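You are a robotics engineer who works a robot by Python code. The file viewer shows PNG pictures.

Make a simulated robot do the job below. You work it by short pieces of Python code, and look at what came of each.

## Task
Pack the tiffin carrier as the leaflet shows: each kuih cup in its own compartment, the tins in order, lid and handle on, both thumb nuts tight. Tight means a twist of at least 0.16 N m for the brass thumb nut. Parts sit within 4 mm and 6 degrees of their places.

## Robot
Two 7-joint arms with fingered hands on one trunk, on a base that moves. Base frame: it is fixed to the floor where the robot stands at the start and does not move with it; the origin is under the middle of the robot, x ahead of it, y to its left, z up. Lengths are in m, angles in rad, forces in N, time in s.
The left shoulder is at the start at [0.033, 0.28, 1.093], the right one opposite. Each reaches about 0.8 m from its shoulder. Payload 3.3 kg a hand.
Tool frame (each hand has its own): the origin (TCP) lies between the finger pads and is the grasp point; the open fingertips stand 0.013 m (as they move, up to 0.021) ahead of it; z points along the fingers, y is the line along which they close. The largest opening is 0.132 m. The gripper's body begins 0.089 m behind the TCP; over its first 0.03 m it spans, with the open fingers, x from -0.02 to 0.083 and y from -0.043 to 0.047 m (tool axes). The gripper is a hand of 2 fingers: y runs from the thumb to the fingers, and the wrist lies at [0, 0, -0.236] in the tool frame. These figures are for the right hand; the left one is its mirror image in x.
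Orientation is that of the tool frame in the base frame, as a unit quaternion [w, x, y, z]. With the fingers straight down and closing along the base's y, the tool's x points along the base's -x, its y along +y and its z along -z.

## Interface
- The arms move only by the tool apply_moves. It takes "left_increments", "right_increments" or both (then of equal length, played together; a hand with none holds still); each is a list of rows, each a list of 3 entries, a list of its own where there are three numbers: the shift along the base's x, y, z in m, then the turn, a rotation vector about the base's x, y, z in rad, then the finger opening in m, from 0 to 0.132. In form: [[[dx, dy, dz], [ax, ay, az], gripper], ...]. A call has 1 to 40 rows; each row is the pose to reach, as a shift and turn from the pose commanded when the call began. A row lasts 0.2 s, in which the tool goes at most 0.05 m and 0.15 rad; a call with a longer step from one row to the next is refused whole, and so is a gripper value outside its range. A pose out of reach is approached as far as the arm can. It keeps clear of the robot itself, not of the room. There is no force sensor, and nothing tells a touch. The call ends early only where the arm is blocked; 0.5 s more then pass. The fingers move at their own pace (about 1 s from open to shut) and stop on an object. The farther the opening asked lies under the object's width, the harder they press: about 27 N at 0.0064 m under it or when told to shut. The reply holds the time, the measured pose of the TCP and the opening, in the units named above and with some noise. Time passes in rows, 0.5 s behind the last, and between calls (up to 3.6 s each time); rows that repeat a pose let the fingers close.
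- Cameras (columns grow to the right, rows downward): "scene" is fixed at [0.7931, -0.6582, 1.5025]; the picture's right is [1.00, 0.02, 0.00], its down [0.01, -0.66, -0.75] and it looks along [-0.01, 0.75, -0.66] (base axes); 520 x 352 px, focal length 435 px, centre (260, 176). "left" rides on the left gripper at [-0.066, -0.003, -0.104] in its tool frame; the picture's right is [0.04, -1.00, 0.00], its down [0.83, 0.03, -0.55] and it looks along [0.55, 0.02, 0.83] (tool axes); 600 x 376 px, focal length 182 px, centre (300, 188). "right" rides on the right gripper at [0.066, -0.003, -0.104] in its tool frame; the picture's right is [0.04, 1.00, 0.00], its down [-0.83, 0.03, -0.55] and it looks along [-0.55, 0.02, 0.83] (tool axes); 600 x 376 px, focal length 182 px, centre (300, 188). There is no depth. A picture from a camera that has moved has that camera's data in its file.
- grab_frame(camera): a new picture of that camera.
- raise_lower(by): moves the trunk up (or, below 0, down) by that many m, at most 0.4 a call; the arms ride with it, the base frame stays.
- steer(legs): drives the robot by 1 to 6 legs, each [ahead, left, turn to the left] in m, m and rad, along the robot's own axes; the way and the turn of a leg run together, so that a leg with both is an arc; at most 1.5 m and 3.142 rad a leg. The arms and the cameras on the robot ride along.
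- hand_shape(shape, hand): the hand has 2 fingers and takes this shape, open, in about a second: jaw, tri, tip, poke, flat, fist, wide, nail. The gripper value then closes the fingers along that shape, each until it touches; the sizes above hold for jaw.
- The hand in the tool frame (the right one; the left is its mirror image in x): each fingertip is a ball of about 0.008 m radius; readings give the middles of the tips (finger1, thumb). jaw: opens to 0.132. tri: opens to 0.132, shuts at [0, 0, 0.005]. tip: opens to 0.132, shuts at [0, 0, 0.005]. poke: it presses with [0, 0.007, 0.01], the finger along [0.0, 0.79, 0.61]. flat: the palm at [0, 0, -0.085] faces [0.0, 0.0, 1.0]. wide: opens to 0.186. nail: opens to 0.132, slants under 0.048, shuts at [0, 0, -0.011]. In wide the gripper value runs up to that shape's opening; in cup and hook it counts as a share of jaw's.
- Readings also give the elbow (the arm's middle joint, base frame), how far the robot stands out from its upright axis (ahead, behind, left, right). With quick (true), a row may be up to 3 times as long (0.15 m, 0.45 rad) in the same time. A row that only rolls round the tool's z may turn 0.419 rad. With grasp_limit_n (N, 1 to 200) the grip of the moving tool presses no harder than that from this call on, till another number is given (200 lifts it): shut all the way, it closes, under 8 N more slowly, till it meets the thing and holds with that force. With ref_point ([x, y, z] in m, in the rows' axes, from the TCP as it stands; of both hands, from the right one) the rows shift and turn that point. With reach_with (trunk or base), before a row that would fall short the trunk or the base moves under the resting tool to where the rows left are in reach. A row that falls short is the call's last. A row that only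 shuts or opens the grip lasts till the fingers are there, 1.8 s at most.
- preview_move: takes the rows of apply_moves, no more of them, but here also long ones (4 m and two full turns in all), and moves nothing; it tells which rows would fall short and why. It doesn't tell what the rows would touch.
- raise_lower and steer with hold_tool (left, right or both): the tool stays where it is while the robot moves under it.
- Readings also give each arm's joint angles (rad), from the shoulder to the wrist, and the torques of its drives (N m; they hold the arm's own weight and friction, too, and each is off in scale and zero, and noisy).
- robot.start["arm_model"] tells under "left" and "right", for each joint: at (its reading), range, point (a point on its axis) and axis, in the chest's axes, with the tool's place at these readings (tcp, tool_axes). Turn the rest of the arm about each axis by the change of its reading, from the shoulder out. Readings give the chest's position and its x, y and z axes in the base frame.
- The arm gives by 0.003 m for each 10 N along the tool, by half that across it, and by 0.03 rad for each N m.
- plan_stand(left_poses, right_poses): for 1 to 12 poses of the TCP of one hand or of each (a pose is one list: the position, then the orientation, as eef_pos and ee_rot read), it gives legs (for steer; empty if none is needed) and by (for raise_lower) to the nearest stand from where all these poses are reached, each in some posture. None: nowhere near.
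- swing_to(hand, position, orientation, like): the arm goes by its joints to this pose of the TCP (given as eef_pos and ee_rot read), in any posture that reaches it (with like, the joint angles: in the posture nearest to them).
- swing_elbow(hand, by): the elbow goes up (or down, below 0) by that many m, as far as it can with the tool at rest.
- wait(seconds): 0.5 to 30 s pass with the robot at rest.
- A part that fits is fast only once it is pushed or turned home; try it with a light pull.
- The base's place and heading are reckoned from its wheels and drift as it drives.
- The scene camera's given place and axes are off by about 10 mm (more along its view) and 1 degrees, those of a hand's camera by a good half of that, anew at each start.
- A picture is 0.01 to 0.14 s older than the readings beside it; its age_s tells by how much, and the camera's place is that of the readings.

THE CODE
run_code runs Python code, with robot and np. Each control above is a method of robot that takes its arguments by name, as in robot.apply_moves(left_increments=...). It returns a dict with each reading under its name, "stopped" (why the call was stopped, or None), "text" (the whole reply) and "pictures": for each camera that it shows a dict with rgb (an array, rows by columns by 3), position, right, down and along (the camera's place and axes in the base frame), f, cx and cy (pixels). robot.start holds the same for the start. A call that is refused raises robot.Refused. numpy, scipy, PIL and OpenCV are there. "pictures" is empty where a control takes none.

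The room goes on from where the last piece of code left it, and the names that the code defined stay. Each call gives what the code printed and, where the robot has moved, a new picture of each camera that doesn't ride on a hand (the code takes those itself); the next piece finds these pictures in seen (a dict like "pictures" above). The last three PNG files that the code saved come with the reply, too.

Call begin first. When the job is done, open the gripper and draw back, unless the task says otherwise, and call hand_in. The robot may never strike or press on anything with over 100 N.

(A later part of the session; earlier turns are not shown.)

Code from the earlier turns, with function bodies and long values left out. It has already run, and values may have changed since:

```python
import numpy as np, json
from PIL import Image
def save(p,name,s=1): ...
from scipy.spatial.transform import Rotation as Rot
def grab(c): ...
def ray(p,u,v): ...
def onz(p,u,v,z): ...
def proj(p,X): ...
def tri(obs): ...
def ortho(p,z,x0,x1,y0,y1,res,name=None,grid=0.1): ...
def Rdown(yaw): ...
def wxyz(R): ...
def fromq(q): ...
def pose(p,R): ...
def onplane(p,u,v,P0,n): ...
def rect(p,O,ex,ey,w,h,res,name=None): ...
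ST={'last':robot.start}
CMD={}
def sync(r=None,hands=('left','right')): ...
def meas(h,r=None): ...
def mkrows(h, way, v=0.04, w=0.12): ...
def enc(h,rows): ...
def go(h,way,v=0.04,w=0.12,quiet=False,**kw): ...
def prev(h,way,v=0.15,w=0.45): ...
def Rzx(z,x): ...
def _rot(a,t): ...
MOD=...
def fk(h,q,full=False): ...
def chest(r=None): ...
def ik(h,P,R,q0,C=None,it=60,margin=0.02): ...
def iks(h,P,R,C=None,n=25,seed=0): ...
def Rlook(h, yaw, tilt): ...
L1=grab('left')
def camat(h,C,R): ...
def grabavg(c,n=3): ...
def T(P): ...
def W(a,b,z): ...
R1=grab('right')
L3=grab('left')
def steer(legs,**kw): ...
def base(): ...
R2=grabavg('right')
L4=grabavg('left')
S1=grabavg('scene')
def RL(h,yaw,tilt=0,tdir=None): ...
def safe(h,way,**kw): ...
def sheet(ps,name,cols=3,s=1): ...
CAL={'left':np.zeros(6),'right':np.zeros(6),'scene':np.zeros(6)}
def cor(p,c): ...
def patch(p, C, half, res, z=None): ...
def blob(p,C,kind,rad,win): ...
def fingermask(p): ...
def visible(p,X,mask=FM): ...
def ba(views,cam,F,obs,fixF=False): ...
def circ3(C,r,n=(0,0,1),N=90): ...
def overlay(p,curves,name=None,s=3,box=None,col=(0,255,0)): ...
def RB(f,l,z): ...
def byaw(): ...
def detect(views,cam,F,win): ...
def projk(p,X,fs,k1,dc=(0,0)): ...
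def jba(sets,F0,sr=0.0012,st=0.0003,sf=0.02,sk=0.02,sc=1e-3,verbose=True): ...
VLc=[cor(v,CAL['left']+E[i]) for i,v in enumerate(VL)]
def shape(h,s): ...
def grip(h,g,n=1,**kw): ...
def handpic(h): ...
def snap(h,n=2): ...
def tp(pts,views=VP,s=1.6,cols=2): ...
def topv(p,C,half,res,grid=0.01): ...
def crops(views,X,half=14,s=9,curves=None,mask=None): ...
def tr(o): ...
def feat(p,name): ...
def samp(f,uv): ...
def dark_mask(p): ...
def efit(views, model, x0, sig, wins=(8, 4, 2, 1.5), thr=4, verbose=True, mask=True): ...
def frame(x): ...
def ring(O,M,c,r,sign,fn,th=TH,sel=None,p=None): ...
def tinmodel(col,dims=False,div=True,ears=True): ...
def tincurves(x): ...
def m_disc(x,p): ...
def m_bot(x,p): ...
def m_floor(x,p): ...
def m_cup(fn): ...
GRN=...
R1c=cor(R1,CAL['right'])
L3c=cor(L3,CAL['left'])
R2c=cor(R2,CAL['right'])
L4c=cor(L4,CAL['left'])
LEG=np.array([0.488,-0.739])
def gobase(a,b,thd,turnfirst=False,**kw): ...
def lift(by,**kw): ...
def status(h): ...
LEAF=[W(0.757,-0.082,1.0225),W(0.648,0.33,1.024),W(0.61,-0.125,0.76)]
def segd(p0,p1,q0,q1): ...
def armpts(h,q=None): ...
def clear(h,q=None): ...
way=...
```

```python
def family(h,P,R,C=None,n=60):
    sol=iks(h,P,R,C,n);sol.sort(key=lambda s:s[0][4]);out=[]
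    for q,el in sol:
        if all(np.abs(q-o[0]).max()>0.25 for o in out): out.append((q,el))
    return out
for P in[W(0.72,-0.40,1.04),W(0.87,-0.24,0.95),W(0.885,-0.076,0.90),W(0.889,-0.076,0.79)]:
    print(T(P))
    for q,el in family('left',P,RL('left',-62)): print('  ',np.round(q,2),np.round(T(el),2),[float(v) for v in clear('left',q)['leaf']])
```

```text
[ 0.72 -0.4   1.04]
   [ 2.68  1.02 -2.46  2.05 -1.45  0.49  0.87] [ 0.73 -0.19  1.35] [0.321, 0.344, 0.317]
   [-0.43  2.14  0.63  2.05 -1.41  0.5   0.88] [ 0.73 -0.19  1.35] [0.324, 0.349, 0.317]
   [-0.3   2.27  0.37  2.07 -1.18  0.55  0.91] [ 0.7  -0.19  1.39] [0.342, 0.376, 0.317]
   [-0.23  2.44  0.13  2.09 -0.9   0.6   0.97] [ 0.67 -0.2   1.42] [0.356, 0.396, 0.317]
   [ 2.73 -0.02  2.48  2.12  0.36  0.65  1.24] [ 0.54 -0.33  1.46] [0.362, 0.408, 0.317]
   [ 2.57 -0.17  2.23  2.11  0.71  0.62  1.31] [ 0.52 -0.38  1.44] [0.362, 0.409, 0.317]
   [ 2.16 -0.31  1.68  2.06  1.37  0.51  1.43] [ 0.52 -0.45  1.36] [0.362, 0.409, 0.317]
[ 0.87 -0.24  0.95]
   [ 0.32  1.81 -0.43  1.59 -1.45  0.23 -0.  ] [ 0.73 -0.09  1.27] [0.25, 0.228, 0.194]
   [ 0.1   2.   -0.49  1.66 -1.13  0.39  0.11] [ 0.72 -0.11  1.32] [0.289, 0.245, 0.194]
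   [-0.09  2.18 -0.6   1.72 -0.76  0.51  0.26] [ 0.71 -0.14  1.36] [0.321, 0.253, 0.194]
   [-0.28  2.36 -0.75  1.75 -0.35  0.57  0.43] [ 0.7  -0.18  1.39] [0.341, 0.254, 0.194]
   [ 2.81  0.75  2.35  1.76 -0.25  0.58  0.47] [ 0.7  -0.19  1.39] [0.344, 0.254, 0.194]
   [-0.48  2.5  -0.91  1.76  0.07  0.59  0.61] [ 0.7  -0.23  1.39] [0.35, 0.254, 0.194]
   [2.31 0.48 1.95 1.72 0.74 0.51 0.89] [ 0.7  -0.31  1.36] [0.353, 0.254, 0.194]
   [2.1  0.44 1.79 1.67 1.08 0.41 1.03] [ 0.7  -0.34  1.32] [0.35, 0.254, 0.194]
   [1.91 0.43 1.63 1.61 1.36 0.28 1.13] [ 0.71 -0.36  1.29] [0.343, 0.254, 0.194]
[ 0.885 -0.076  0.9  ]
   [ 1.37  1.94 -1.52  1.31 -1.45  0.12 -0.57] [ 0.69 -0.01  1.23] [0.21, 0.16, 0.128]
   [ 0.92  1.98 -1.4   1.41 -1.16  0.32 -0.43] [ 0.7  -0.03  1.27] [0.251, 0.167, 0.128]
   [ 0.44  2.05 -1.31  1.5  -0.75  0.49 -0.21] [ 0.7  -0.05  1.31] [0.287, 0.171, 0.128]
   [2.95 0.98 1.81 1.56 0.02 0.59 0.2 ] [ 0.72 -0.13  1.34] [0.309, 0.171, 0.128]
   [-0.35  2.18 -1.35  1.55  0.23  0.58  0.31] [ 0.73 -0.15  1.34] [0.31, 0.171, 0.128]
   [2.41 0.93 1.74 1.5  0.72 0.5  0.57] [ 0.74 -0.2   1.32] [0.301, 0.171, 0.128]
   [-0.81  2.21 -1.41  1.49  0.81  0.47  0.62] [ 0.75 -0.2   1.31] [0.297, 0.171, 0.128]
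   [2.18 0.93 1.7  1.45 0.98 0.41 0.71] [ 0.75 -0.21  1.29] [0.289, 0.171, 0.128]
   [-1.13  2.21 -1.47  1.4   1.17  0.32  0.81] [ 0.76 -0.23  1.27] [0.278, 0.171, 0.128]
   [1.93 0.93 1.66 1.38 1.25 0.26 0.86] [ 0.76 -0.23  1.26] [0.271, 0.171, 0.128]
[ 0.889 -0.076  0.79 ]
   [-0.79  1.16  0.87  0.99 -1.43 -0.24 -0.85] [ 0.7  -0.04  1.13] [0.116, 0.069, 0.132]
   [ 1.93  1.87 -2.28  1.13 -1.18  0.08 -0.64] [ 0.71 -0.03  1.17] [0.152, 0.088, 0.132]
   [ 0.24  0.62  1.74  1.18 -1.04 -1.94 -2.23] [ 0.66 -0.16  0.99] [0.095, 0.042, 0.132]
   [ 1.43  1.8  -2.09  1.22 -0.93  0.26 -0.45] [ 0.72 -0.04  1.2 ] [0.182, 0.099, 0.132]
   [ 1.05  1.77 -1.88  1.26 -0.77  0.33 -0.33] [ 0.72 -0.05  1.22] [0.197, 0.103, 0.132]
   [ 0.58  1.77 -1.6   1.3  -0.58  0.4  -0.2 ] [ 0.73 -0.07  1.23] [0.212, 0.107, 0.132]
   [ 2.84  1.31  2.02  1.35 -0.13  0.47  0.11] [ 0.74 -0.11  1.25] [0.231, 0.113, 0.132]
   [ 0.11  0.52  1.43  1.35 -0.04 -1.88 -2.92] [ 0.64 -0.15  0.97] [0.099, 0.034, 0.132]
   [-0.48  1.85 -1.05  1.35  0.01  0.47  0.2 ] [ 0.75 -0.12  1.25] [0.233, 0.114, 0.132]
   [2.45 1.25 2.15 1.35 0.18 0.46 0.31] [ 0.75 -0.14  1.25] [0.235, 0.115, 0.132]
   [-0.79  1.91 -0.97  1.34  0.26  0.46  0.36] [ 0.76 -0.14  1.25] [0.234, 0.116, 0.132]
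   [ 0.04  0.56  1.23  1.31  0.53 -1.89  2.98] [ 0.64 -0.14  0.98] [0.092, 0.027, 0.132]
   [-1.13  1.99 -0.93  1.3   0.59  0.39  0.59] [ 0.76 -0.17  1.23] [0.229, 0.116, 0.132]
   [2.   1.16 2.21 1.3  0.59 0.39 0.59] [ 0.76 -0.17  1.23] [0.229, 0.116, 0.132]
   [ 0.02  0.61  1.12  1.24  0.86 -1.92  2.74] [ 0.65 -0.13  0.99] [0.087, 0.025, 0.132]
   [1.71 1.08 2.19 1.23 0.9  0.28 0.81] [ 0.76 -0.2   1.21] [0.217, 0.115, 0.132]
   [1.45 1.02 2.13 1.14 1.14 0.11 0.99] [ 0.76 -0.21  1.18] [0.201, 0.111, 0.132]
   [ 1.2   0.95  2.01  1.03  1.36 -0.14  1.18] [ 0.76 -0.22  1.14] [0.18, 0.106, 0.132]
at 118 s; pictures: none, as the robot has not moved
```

```python
Cn=(np.array([0,0,0.]),np.eye(3))
sh=MOD['left']['pt'][1]
for dz,tilt in((-0.41,0),(-0.30,0),(-0.20,0),(-0.41,20),(-0.2,20)):
    print('tcp dz',dz,'tilt',tilt,' rows: distance, cols: bearing -40..70; value q2')
    for dist in(0.22,0.28,0.34,0.40,0.45,0.48,0.53):
        s='%.2f '%dist
        for br in range(-40,71,10):
            t=np.radians(br);P=sh+[dist*np.cos(t),dist*np.sin(t),dz];R=Rlook('left',t-0.7,0);R=Rot.from_rotvec(np.radians(tilt)*np.array([np.sin(t),-np.cos(t),0]))*R
            best=None
            for q0 in([2.2,0.3,-1.8,1.6,-1.4,0.6,0.3],[2.0,0.9,-2.0,1.4,-1.4,0.3,0.3]):
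                q,e_,el=ik('left',P,R,q0,Cn)
                if e_<1e-3 and q[2]<0: best=q;break
            s+='  ---- ' if best is None else ' %5.2f '%best[1]
        print(s)
```

```text
tcp dz -0.41 tilt 0  rows: distance, cols: bearing -40..70; value q2
0.22   0.10   0.27   0.44   0.61   0.78   0.95   1.11   1.28   1.45   1.62   1.84   2.12 
0.28   0.04   0.21   0.38   0.56   0.73   0.90   1.07   1.24   1.41   1.59   1.78   1.96 
0.34  -0.06   0.12   0.29   0.46   0.63   0.81   0.98   1.15   1.33   1.50   1.72   1.89 
0.40  -0.19  -0.01   0.16   0.33   0.51   0.68   0.85   1.03   1.19   1.37   1.55   1.76 
0.45  -0.35  -0.17   0.00   0.18   0.35   0.53   0.70   0.87   1.04   1.21   1.37   1.57 
0.48   ----  -0.31  -0.14   0.04   0.21   0.39   0.56   0.73   0.91   1.08   1.25   1.42 
0.53   ----   ----   ----   ----   ----   ----   ----   ----   ----   ----   ----   1.15 
tcp dz -0.3 tilt 0  rows: distance, cols: bearing -40..70; value q2
0.22   ----   ----   ----   ----   ----   ----   ----   ----   ----   ----   ----   ---- 
0.28   0.09   0.26   0.43   0.61   0.78   0.96   1.14   1.30   ----   ----   ----   2.05 
0.34  -0.00   0.17   0.34   0.52   0.69   0.86   1.04   1.22   1.36   ----   ----   1.96 
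0.40  -0.13   0.04   0.21   0.39   0.56   0.73   0.91   1.09   1.24   1.42   ----   ---- 
0.45  -0.28  -0.11   0.06   0.23   0.41   0.58   0.76   0.93   1.09   1.24   ----   ---- 
0.48   ----  -0.23  -0.06   0.11   0.28   0.45   0.63   0.80   0.97   1.12   1.30   ---- 
0.53   ----   ----   ----   ----   ----   ----   ----   ----   ----   ----   ----   ---- 
tcp dz -0.2 tilt 0  rows: distance, cols: bearing -40..70; value q2
0.22   ----   ----   ----   ----   ----   ----   ----   ----   ----   ----   ----   ---- 
0.28   0.17   0.32   0.48   0.64   0.79   0.93   1.06   1.14   ----   ----   ----   ---- 
0.34   0.05   0.21   0.37   0.53   0.68   0.83   0.96   1.08   ----   ----   ----   ---- 
0.40  -0.10   0.06   0.22   0.38   0.54   0.69   0.83   0.95   ----   ----   ----   ---- 
0.45  -0.27  -0.11   0.05   0.21   0.37   0.53   0.68   0.83   0.97   ----   ----   ---- 
0.48   ----  -0.25  -0.10   0.06   0.22   0.38   0.54   0.69   0.85   ----   ----   ---- 
0.53   ----   ----   ----   ----   ----   ----   ----   ----   ----   ----   ----   ---- 
tcp dz -0.41 tilt 20  rows: distance, cols: bearing -40..70; value q2
0.22   ----   ----   ----   ----   ----   ----   ----   ----   ----   ----   ----   1.71 
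0.28   0.14   0.30   0.47   0.63   0.80   0.96   1.12   1.27   1.42   1.60   1.92   2.03 
0.34   0.11   0.27   0.44   0.61   0.77   0.94   1.11   1.27   1.43   1.61   1.88   2.14 
0.40   0.02   0.19   0.36   0.53   0.70   0.87   1.04   1.21   1.37   1.55   1.82   2.11 
0.45  -0.07   0.10   0.27   0.44   0.61   0.78   0.96   1.12   1.29   1.46   1.70   2.09 
0.48  -0.14   0.03   0.20   0.37   0.55   0.72   0.89   1.06   1.22   1.39   1.58   1.85 
0.53  -0.28  -0.11   0.07   0.24   0.41   0.58   0.76   0.92   1.09   1.25   1.40   1.62 
tcp dz -0.2 tilt 20  rows: distance, cols: bearing -40..70; value q2
0.22   ----   ----   ----   ----   ----   ----   ----   ----   ----   ----   ----   ---- 
0.28   ----   ----   ----   ----   ----   ----   ----   ----   ----   ----   ----   ---- 
0.34   0.19   0.35   0.50   0.66   0.82   0.98   1.11   1.19   ----   ----   ----   ---- 
0.40   0.11   0.27   0.43   0.59   0.75   0.92   1.07   1.19   ----   ----   ----   ---- 
0.45   0.01   0.17   0.33   0.50   0.66   0.83   1.00   1.13   1.26   ----   ----   ---- 
0.48  -0.05   0.11   0.27   0.43   0.60   0.76   0.93   1.09   1.21   ----   ----   ---- 
0.53  -0.19  -0.03   0.13   0.29   0.46   0.63   0.80   0.96   1.09   1.25   ----   ----
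at 118 s; pictures: none, as the robot has not moved
```

```python
def carry(h,z=1.09,yaw=None):
    s=1 if h=='left' else -1
    return safe(h,[(RB(0.35,0.2*s,z),RL(h,byaw()-s*30) if yaw is None else (CMD[h][1] if yaw=='keep' else RL(h,yaw)),None)],w=0.15)
sync();carry('left');carry('right');status('left');status('right')
```

```text
left at [ 0.7547 -0.053   1.0901] err mm [ 0.5 -0.5  0.1] rot err [0.003 0.001 0.004] w 0.1318 t 119.5
right at [ 0.5939 -0.4148  1.091 ] err mm [2.  2.5 1. ] rot err [-0.002 -0.002  0.002] w 0.1321 t 121.5
left tcp [ 0.537  -0.5316  1.0909] elbow [ 0.6416 -0.3403  1.4066] q [2.431, 0.417, -1.972, 1.915, -1.29, 0.7, 0.922] w 0.1318
right tcp [ 0.1793 -0.7019  1.091 ] elbow [-0.0339 -0.6454  1.4189] q [2.508, 0.379, -2.093, 1.918, -1.155, 0.737, 0.939] w 0.1321
at 122 s; pictures: scene
```

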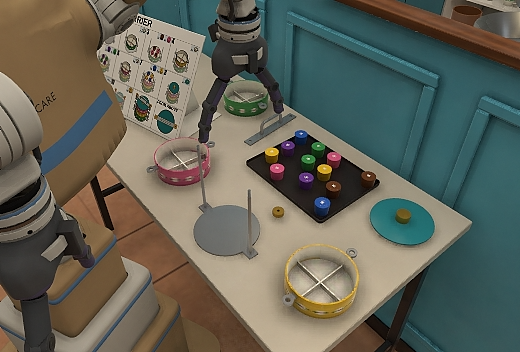

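```python
gobase(0.225,-0.09,50,turnfirst=True);status('left');status('right')
way=[(W(0.70,-0.20,1.09),RL('right',90),None),(W(0.84,-0.22,1.02),RL('right',118),None),(W(0.87,-0.20,0.92),None,None),(W(0.889,-0.076,0.90),None,None),(W(0.889,-0.076,0.79),None,None)]
print(prev('right',way))
safe('right',way[:3],w=0.15);status('right');print(clear('right'))
def look(h,n=2,wait=True):
    if wait: ST['last']=robot.wait(seconds=0.5)
    return snap(h,n)
p=look('right');overlay(p,tincurves(GRN),'o.png',s=2.5);
```

```text
base a,b,th [ 0.223  -0.0863] 0.902 stopped None t 128.1
left tcp [0.2812 0.3125 1.0901] elbow [0.0626 0.3175 1.4066] q [2.435, 0.421, -1.967, 1.923, -1.29, 0.702, 0.93] w 0.1318
right tcp [0.5929 0.0692 1.0912] elbow [ 0.6353 -0.1523  1.4214] q [2.512, 0.384, -2.087, 1.929, -1.155, 0.733, 0.948] w 0.1321
right hand would fall short: row 2, 3, 4, 5, 6 (row 2: joint 1, 5 at its end (1 is at the shoulder); short by 0.083 m and 0.035 rad; another posture of the arm reaches the last pose; with reach_with the robot looks for a place from which the rows are in reach)
right fingertips at the last pose, as now bent (base frame): [[0.699, 0.453, 0.784], [0.753, 0.591, 0.785]]
NOT MOVED: right hand would fall short: row 2, 3, 4, 5 (row 2: joint 1, 5 at its end (1 is at the shoulder); short by 0.083 m and 0.035 rad; another posture of the arm reaches the last pose; with reach_with the robot looks for a place from which the rows are in reach)
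right tcp [0.5929 0.0692 1.0912] elbow [ 0.6353 -0.1523  1.4214] q [2.512, 0.384, -2.087, 1.929, -1.155, 0.733, 0.948] w 0.1321
{'leaf': [np.float64(0.375), np.float64(0.331), np.float64(0.141)], 'rods': [np.float64(0.304), np.float64(0.533), np.float64(0.467)]}
at 129 s; pictures: scene, o.png
```

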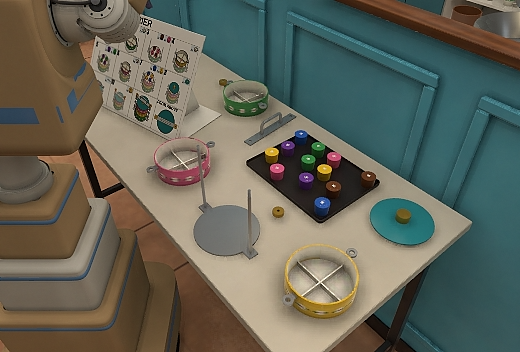

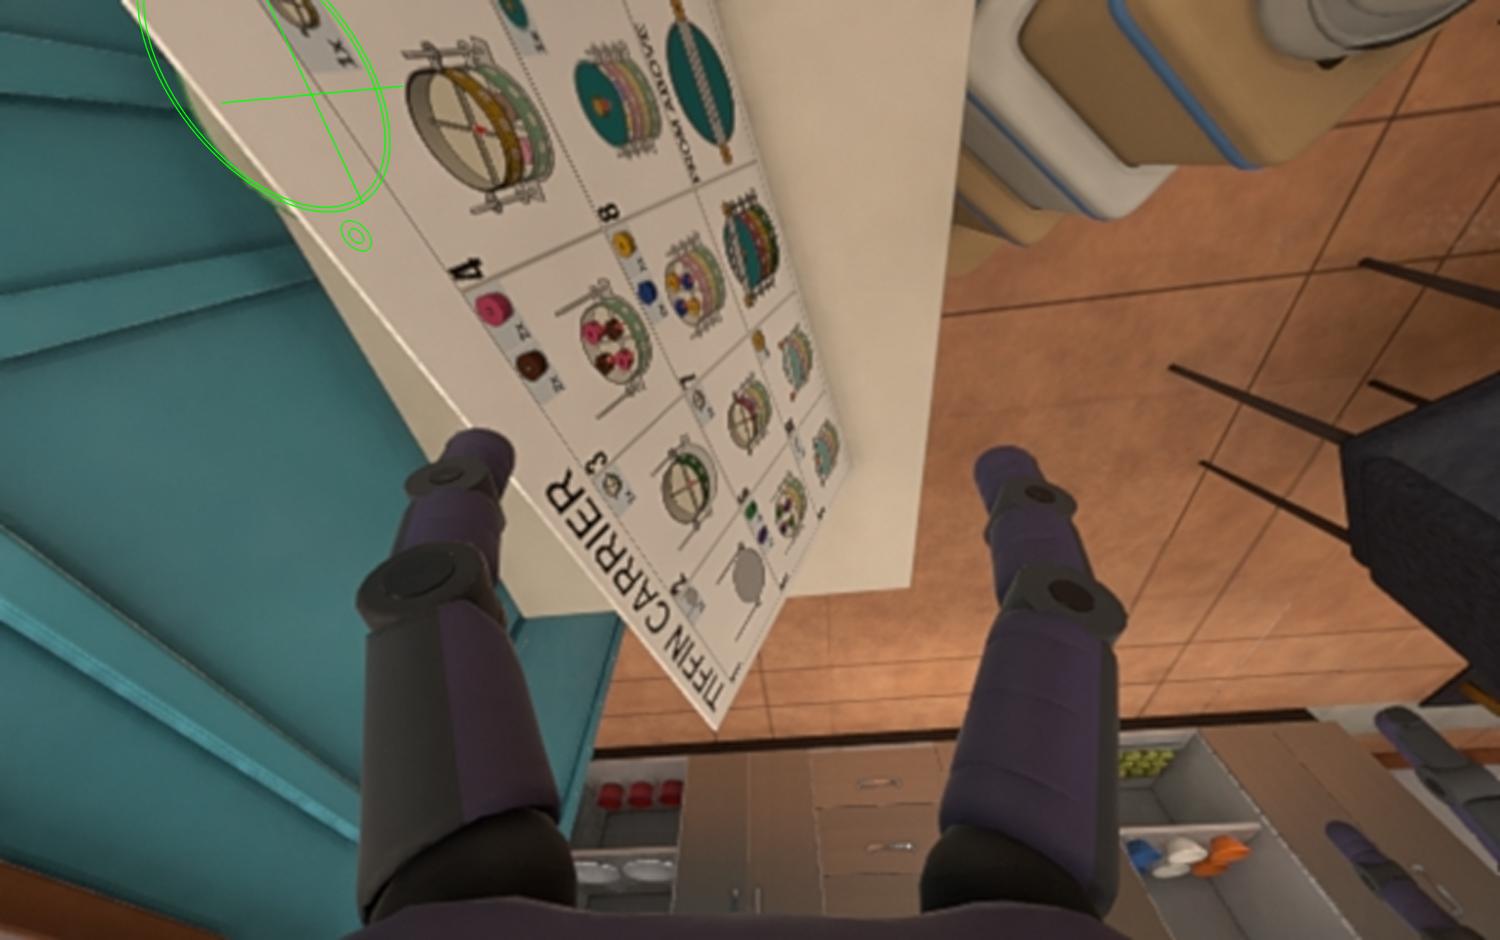

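```python
way=[(W(0.75,-0.03,1.10),RL('right',100),None),(W(0.885,-0.076,1.09),RL('right',118),None),(W(0.889,-0.076,0.90),None,None),(W(0.889,-0.076,0.79),None,None)]
print(prev('right',way))
safe('right',way[:2],w=0.15);status('right');print(clear('right'))
p=look('right');overlay(p,tincurves(GRN)+[np.array([LEAF[1],LEAF[0],LEAF[2]])],'o.png',s=2.5);
```

```text
right hand would fall short: row 3 (row 3: joint 3, 5 at its end (1 is at the shoulder); short by 0.056 m and 0.122 rad; another posture of the arm reaches the last pose; with reach_with the robot looks for a place from which the rows are in reach)
right fingertips at the last pose, as now bent (base frame): [[0.699, 0.453, 0.784], [0.753, 0.591, 0.785]]
NOT MOVED: right hand would fall short: row 3 (row 3: joint 3, 5 at its end (1 is at the shoulder); short by 0.056 m and 0.122 rad; another posture of the arm reaches the last pose; with reach_with the robot looks for a place from which the rows are in reach)
right tcp [0.5941 0.0673 1.0899] elbow [ 0.6356 -0.1515  1.4218] q [2.506, 0.379, -2.093, 1.915, -1.155, 0.735, 0.939] w 0.1321
{'leaf': [np.float64(0.376), np.float64(0.33), np.float64(0.141)], 'rods': [np.float64(0.302), np.float64(0.531), np.float64(0.466)]}
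at 129 s; pictures: scene, o.png
```

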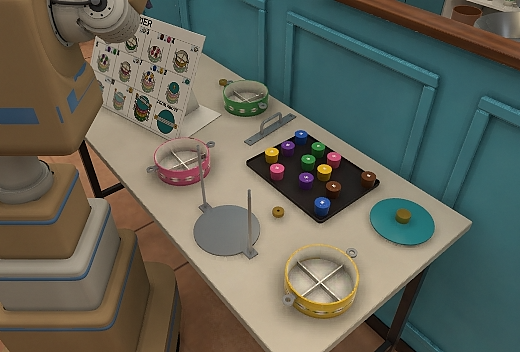

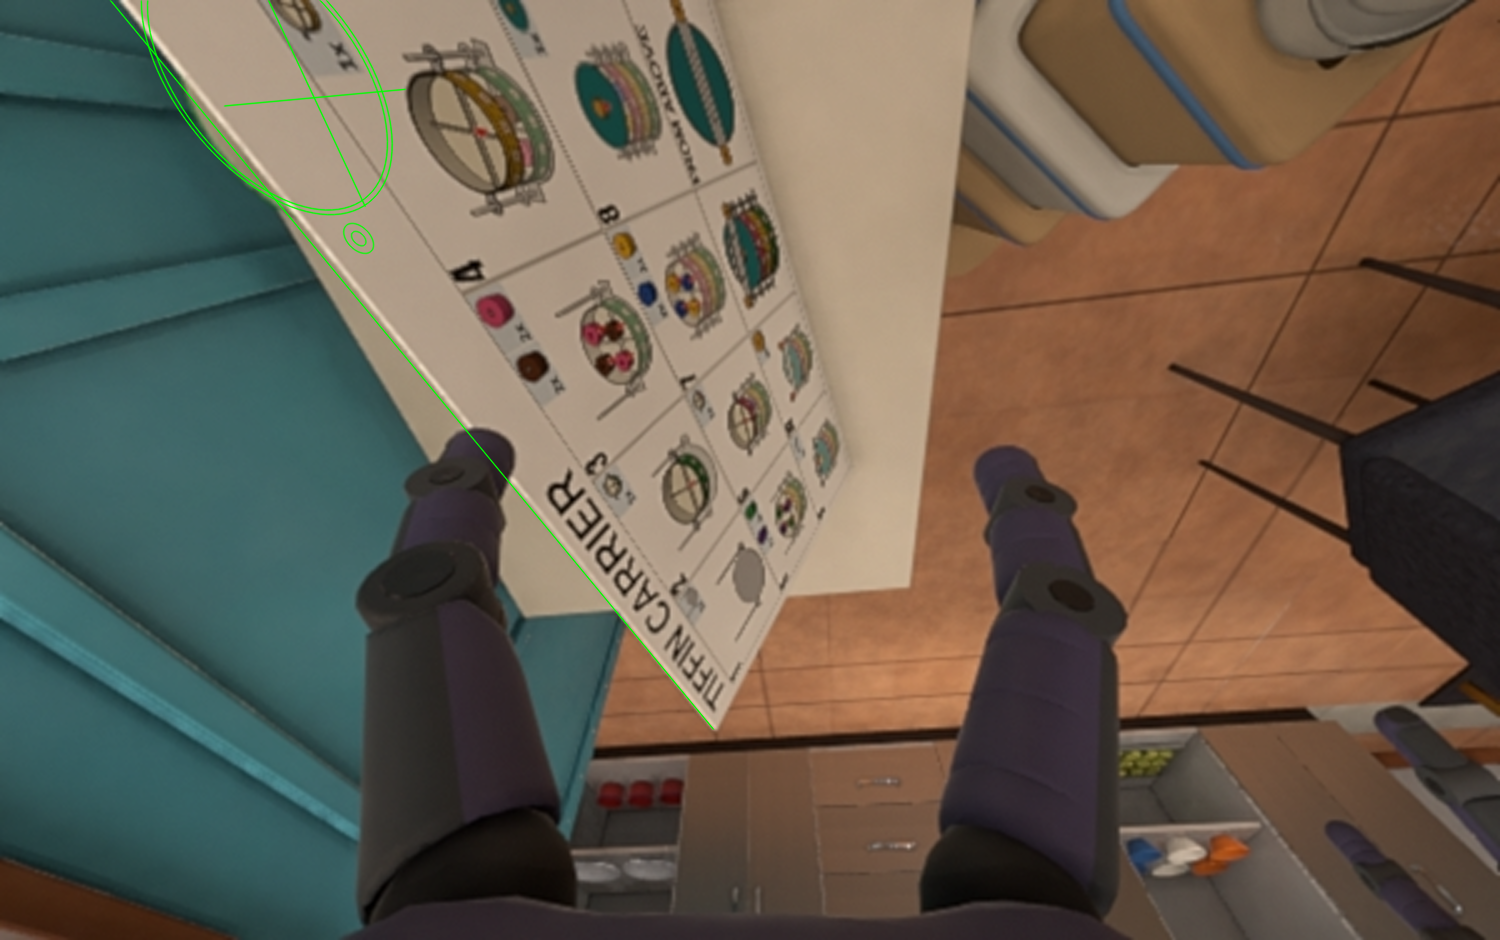

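```python
lift(0.10)
way=[(W(0.65,0.02,1.10),RL('right',90),None),(W(0.75,-0.03,1.09),RL('right',100),None),(W(0.885,-0.076,1.07),RL('right',118),None),(W(0.889,-0.076,0.93),None,None)]
print(prev('right',way))
safe('right',way[:3],w=0.15);status('right');print(clear('right'))
p=look('right');overlay(p,tincurves(GRN),'o.png',s=2.5);
```

```text
chest z 1.3078 stopped None L [0.2823 0.311  1.189 ] R [0.5945 0.0668 1.1901]
every row is in reach
right fingertips at the last pose, as now bent (base frame): [[0.696, 0.453, 0.924], [0.75, 0.592, 0.926]]
right at [0.7186 0.5188 1.0698] err mm [-1.6 -1.2 -0.2] rot err [ 0.006 -0.001  0.001] w 0.1321 t 134.1
right tcp [ 0.8831 -0.0759  1.0698] elbow [ 0.7309 -0.2283  1.4068] q [2.162, 0.833, -2.463, 1.236, -1.276, 0.496, -0.855] w 0.1321
{'leaf': [np.float64(0.399), np.float64(0.31), np.float64(0.133)], 'rods': [np.float64(0.389), np.float64(0.517), np.float64(0.471)]}
at 135 s; pictures: scene, o.png
```

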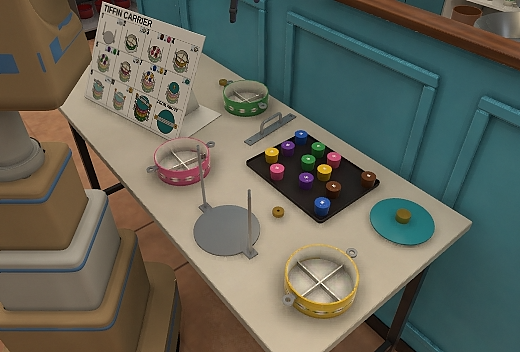

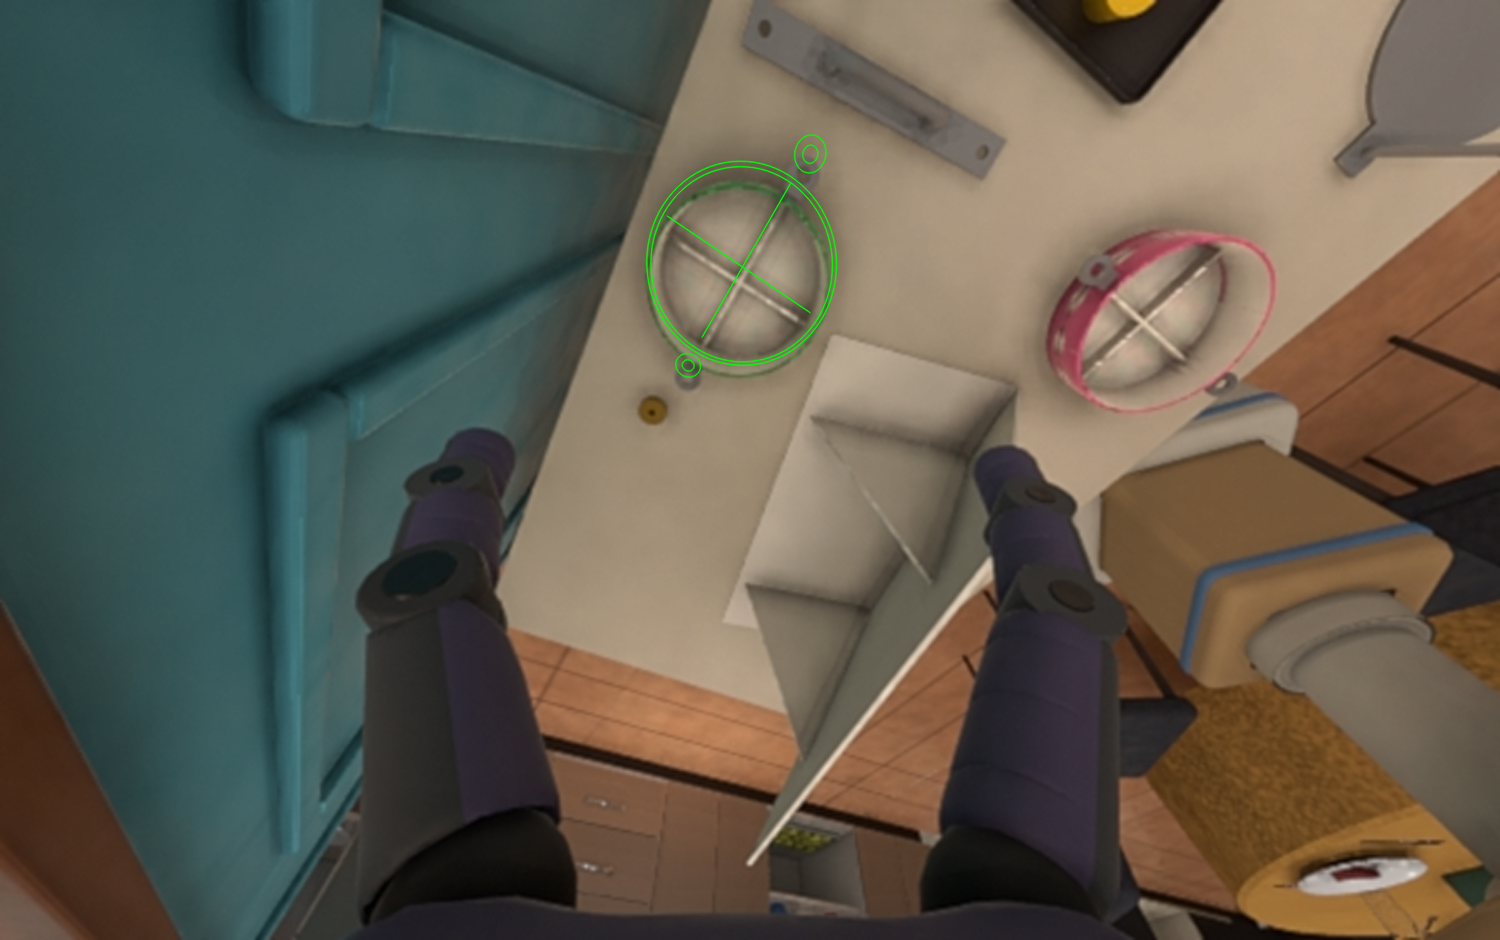

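```python
GRN,_=efit([p],tinmodel('green'),GRN+[0,0.012,-0.002,0,0,0],[.02,.02,.002,.2,1e-5,1e-5],wins=(6,4,2,1.5));print(GRN)
o1=overlay(p,tincurves(GRN),s=4,box=(200,30,420,200))
safe('right',[(W(GRN[0],GRN[1],0.97),None,None)],v=0.03);print(clear('right'))
lift(-0.11);status('right');print(clear('right'))
shape('right','wide');grip('right',0.168)
p=look('right');GRN,_=efit([p],tinmodel('green'),GRN,[.02,.02,.01,.2,1e-5,1e-5],wins=(6,4,2,1.5));print(GRN)
overlay(p,tincurves(GRN),'o.png',s=2.5);Image.fromarray(o1).save('o1.png');print(ST['last']['right_fingertips'])
```

```text
fit n 169 inl 127 med px 0.37 
[ 0.8853 -0.0635  0.8087  1.5472 -0.     -0.    ]
right at [0.7123 0.5309 0.9716] err mm [0.1 1.2 1.6] rot err [ 0.     0.    -0.001] w 0.1321 t 136.4
{'leaf': [np.float64(0.339), np.float64(0.226), np.float64(0.127)], 'rods': [np.float64(0.387), np.float64(0.47), np.float64(0.467)]}
chest z 1.1983 stopped None L [0.2835 0.3106 1.0809] R [ 0.8856 -0.0633  0.8621]
right tcp [ 0.8856 -0.0633  0.8621] elbow [ 0.7488 -0.2144  1.1988] q [1.623, 0.901, -1.778, 1.028, -1.415, 0.108, -1.026] w 0.1321
{'leaf': [np.float64(0.22), np.float64(0.139), np.float64(0.127)], 'rods': [np.float64(0.285), np.float64(0.364), np.float64(0.466)]}
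right at [0.7115 0.5295 0.8612] err mm [-0.8 -0.5 -0.9] rot err [0. 0. 0.] w 0.1679 t 140.3
fit n 161 inl 150 med px 0.15 
[ 0.8862 -0.0626  0.8074  1.5447  0.     -0.    ]
[[-0.0001, 0.092, -0.0068], [-0.0003, -0.0921, -0.0072]]
at 141 s; pictures: scene, o.png, o1.png
```

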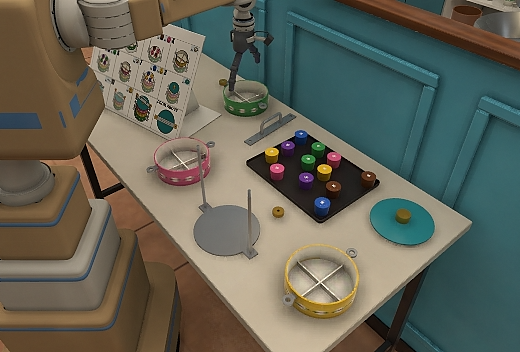

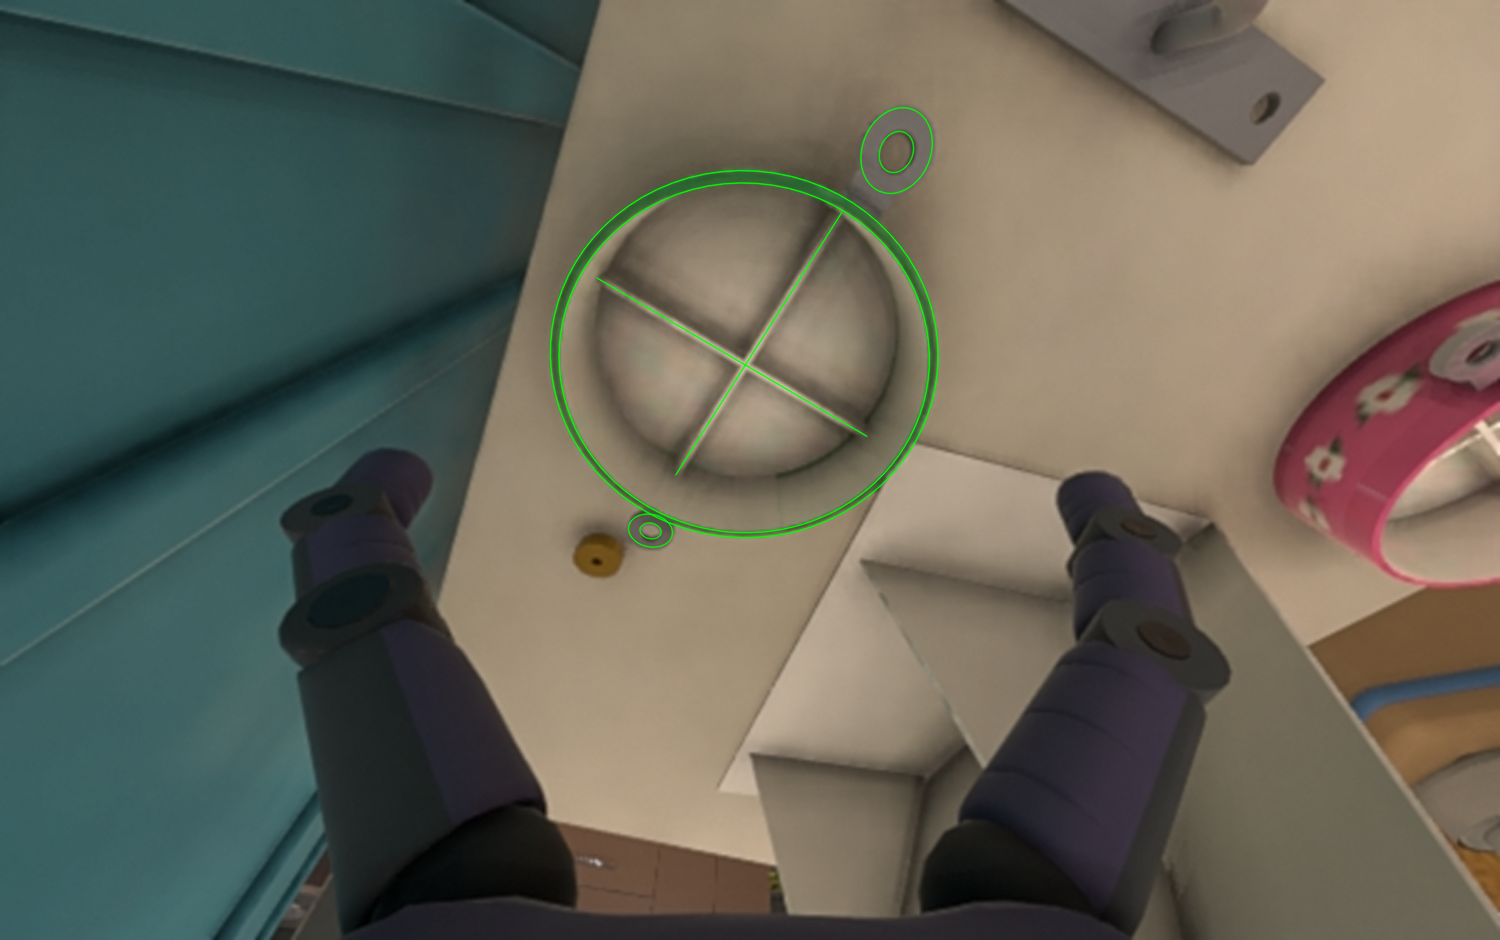

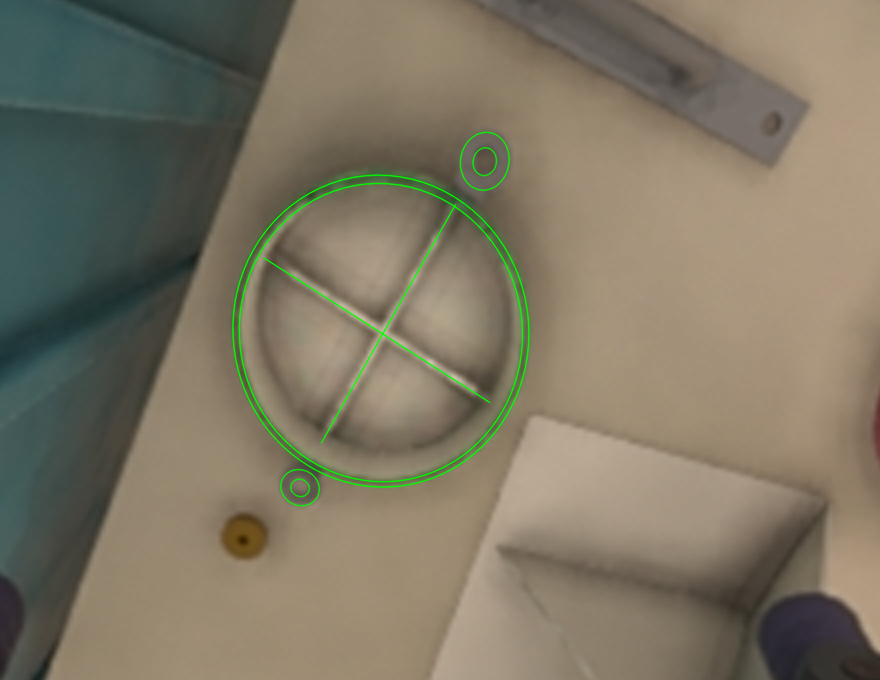

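```python
def goto(h,P,R=None,g=None,v=0.02,tol=0.0006,n=2,quiet=False,**kw):
    # move, then correct the residual in free air
    P=np.array(P,float);R=CMD[h][1] if R is None else R
    r=safe(h,[(P,R,g)],v=v,quiet=True,**kw)
    if r is None or r['stopped']: return None
    for i in range(n):
        p,Q=meas(h);ep=P-p;er=(R*Q.inv()).as_rotvec()
        if np.linalg.norm(ep)<tol and np.linalg.norm(er)<0.005: break
        if np.linalg.norm(ep)>0.012: print('large error, no correction',ep);break
        r=go(h,[(CMD[h][0]+ep,Rot.from_rotvec(er)*CMD[h][1],None)]*2,quiet=True)
    p,Q=meas(h)
    if not quiet: print(h,'at',T(p),'err mm',np.round(T(p-P)*1000,1),'rot',np.round((Q*R.inv()).as_rotvec(),3),'w',r[h+'_gripper_width'])
    return r
lift(-0.03)
Rg=RL('right',np.degrees(GRN[3])+30)
goto('right',W(GRN[0],GRN[1],0.7975),Rg,v=0.01);print(clear('right'))
p=look('right');G2,_=efit([p],tinmodel('green'),GRN,[.02,.02,.01,.2,1e-5,1e-5],wins=(4,2,1.5));print(G2)
P,R=meas('right');print('tin in tool',R.inv().apply(W(*G2[:3])-P))
overlay(p,tincurves(G2),'o.png',s=2.5);
```

```text
chest z 1.1688 stopped None L [0.2829 0.3097 1.0518] R [ 0.8857 -0.0641  0.8307]
right at [ 0.8864 -0.0613  0.798 ] err mm [0.2 1.3 0.5] rot [ 0.005  0.003 -0.002] w 0.1683
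{'leaf': [np.float64(0.181), np.float64(0.102), np.float64(0.129)], 'rods': [np.float64(0.259), np.float64(0.34), np.float64(0.468)]}
fit n 8 inl 7 med px 0.05 
[ 0.886  -0.0625  0.808   1.5522  0.     -0.    ]
tin in tool [ 0.0009  0.0009 -0.0097]
at 145 s; pictures: scene, o.png
```

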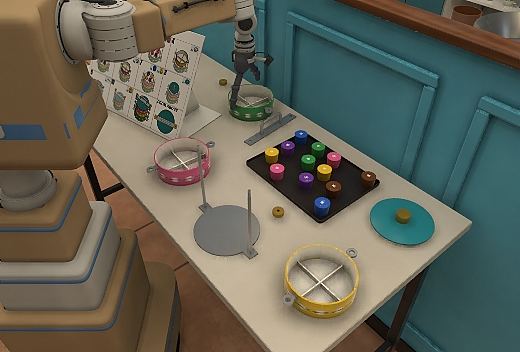

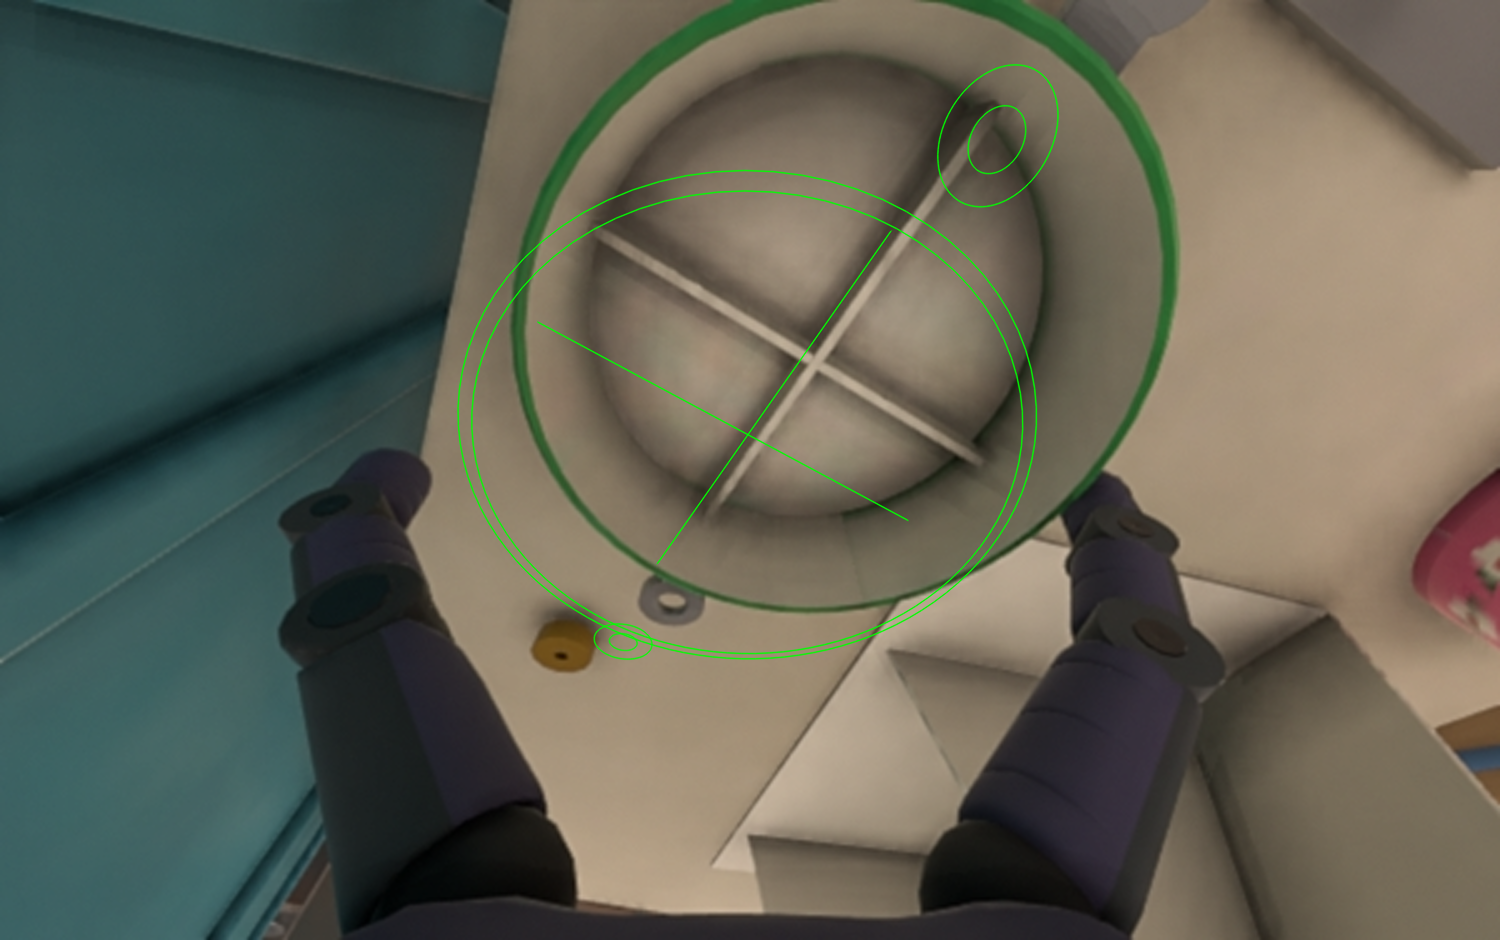

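```python
print(ST['last']['text'])
c0=onz(p,816/2.5,364/2.5,0.7755);print(T(c0))
G2,_=efit([p],tinmodel('green'),[*T(c0)[:2],0.8075,1.5,0,0],[.02,.02,.01,.2,.1,.1],wins=(10,6,4,2,1.5));print(G2)
P,R=meas('right');print('tin in tool',R.inv().apply(W(*G2[:3])-P))
overlay(p,tincurves(G2),'o.png',s=2);
S=grabavg('scene');a=overlay(S,[],s=7,box=(195,40,305,150));b=overlay(S1,[],s=7,box=(195,40,305,150));sheet([b,a],'s.png',2)
```

```text
time_s: 145.1
left_eef_pos: [0.0131, 0.4198, 1.0511]
left_ee_rot: [0.0, 0.855, 0.518, -0.002]
left_gripper_width: 0.1318
left_shape: jaw
left_fingertips: [[0.0001, 0.0743, 0.0044], [0.0005, -0.0756, 0.0052]]
left_joint angles: [2.323, 0.45, -1.801, 1.911, -1.452, 0.637, 0.904]
left_joint torques: [11.25, -0.3, 4.28, -2.61, -0.08, 0.1, 0.02]
left_elbow: [-0.169, 0.3014, 1.3479]
right_eef_pos: [0.7116, 0.5321, 0.7983]
right_ee_rot: [-0.002, 0.983, -0.181, -0.002]
right_gripper_width: 0.1683
right_shape: wide
right_fingertips: [[0.0001, 0.0921, -0.0058], [-0.0006, -0.0928, -0.0076]]
right_joint angles: [1.566, 0.876, -1.852, 0.995, -1.288, 0.148, -1.028]
right_joint torques: [12.34, 0.03, 3.32, -0.91, 0.07, -0.03, 0.02]
right_elbow: [0.7013, 0.3296, 1.1594]
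trunk travel left (down, up): [-0.454, 0.307]
robot x, y, heading: [0.2257, 0.0797, 1.613]
stands out: [0.532, 0.29, 0.442, 0.595]
chest position: [0.2242, 0.0906, 1.1699]
chest axes: [[-0.0379, 0.9986, -0.036], [-0.9993, -0.0378, 0.0012], [-0.0002, 0.0361, 0.9993]]
[ 0.8808 -0.0923  0.7755]
fit n 129 inl 113 med px 0.18 
[ 0.8817 -0.0934  0.8076  1.5646  0.0181  0.0066]
tin in tool [ 0.026   0.0195 -0.0095]
at 145 s; pictures: o.png, s.png
```

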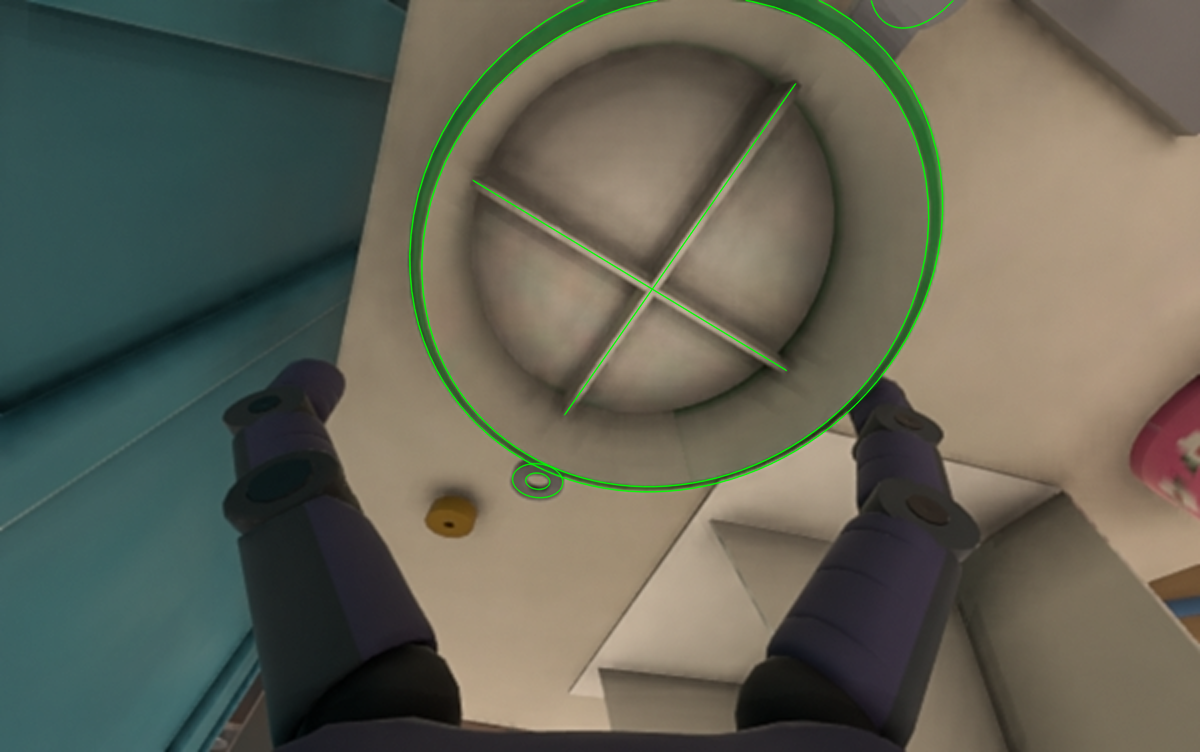

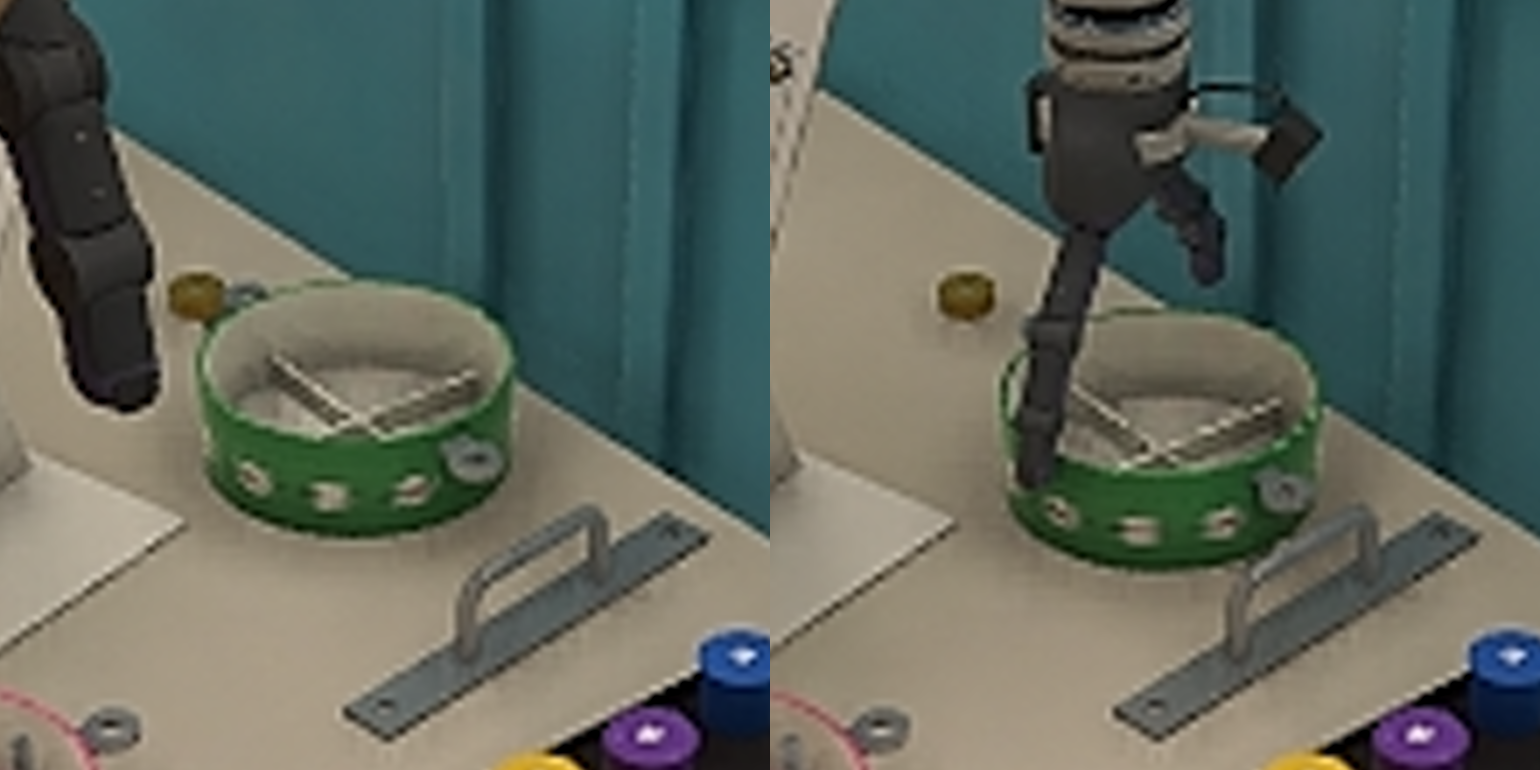

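```python
sync();P,R=meas('right')
go('right',[(P+R.apply([0,0.006,0]),None,None),(P+R.apply([0,0.008,-0.025]),None,None)],v=0.008)
p=look('right');G2,_=efit([p],tinmodel('green'),[*G2[:4],0,0],[.02,.02,.01,.2,1e-5,1e-5],wins=(6,4,2,1.5));print(G2)
Rg=RL('right',np.degrees(G2[3])+30)
goto('right',W(G2[0],G2[1],0.825),Rg,v=0.01)
for z in(0.812,0.7975):
    p=look('right');G2,_=efit([p],tinmodel('green'),G2,[.02,.02,.01,.2,1e-5,1e-5],wins=(6,4,2,1.5));print(G2)
    goto('right',W(G2[0],G2[1],z),Rg,v=0.005,n=1)
p=look('right');G2,_=efit([p],tinmodel('green'),G2,[.02,.02,.01,.2,1e-5,1e-5],wins=(6,4,2,1.5));print(G2)
P,R=meas('right');print('tin in tool',R.inv().apply(W(*G2[:3])-P))
overlay(p,tincurves(G2),'o.png',s=2);
```

```text
right at [0.7116 0.5219 0.8224] err mm [ 2.8 -2.6 -0.9] rot err [-0.008 -0.001  0.   ] w 0.1702 t 146.5
fit n 150 inl 133 med px 0.25 
[ 0.8822 -0.0922  0.8069  1.5671  0.      0.    ]
right at [ 0.8818 -0.0923  0.8256] err mm [-0.4 -0.1  0.6] rot [-0.004  0.001  0.   ] w 0.1702
fit n 152 inl 127 med px 0.23 
[ 0.8811 -0.0929  0.807   1.5657  0.      0.    ]
right at [ 0.8808 -0.0917  0.8124] err mm [-0.3  1.2  0.4] rot [-0.004  0.001  0.   ] w 0.1702
fit n 151 inl 122 med px 0.28 
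[ 0.8822 -0.0933  0.808   1.5687  0.      0.    ]
right at [ 0.8825 -0.094   0.7971] err mm [ 0.3 -0.7 -0.4] rot [ 0.002 -0.     0.008] w 0.1702
fit n 148 inl 120 med px 0.32 
[ 0.8824 -0.0935  0.8081  1.5701  0.      0.    ]
tin in tool [-0.0005 -0.0002 -0.011 ]
at 154 s; pictures: scene, o.png
```

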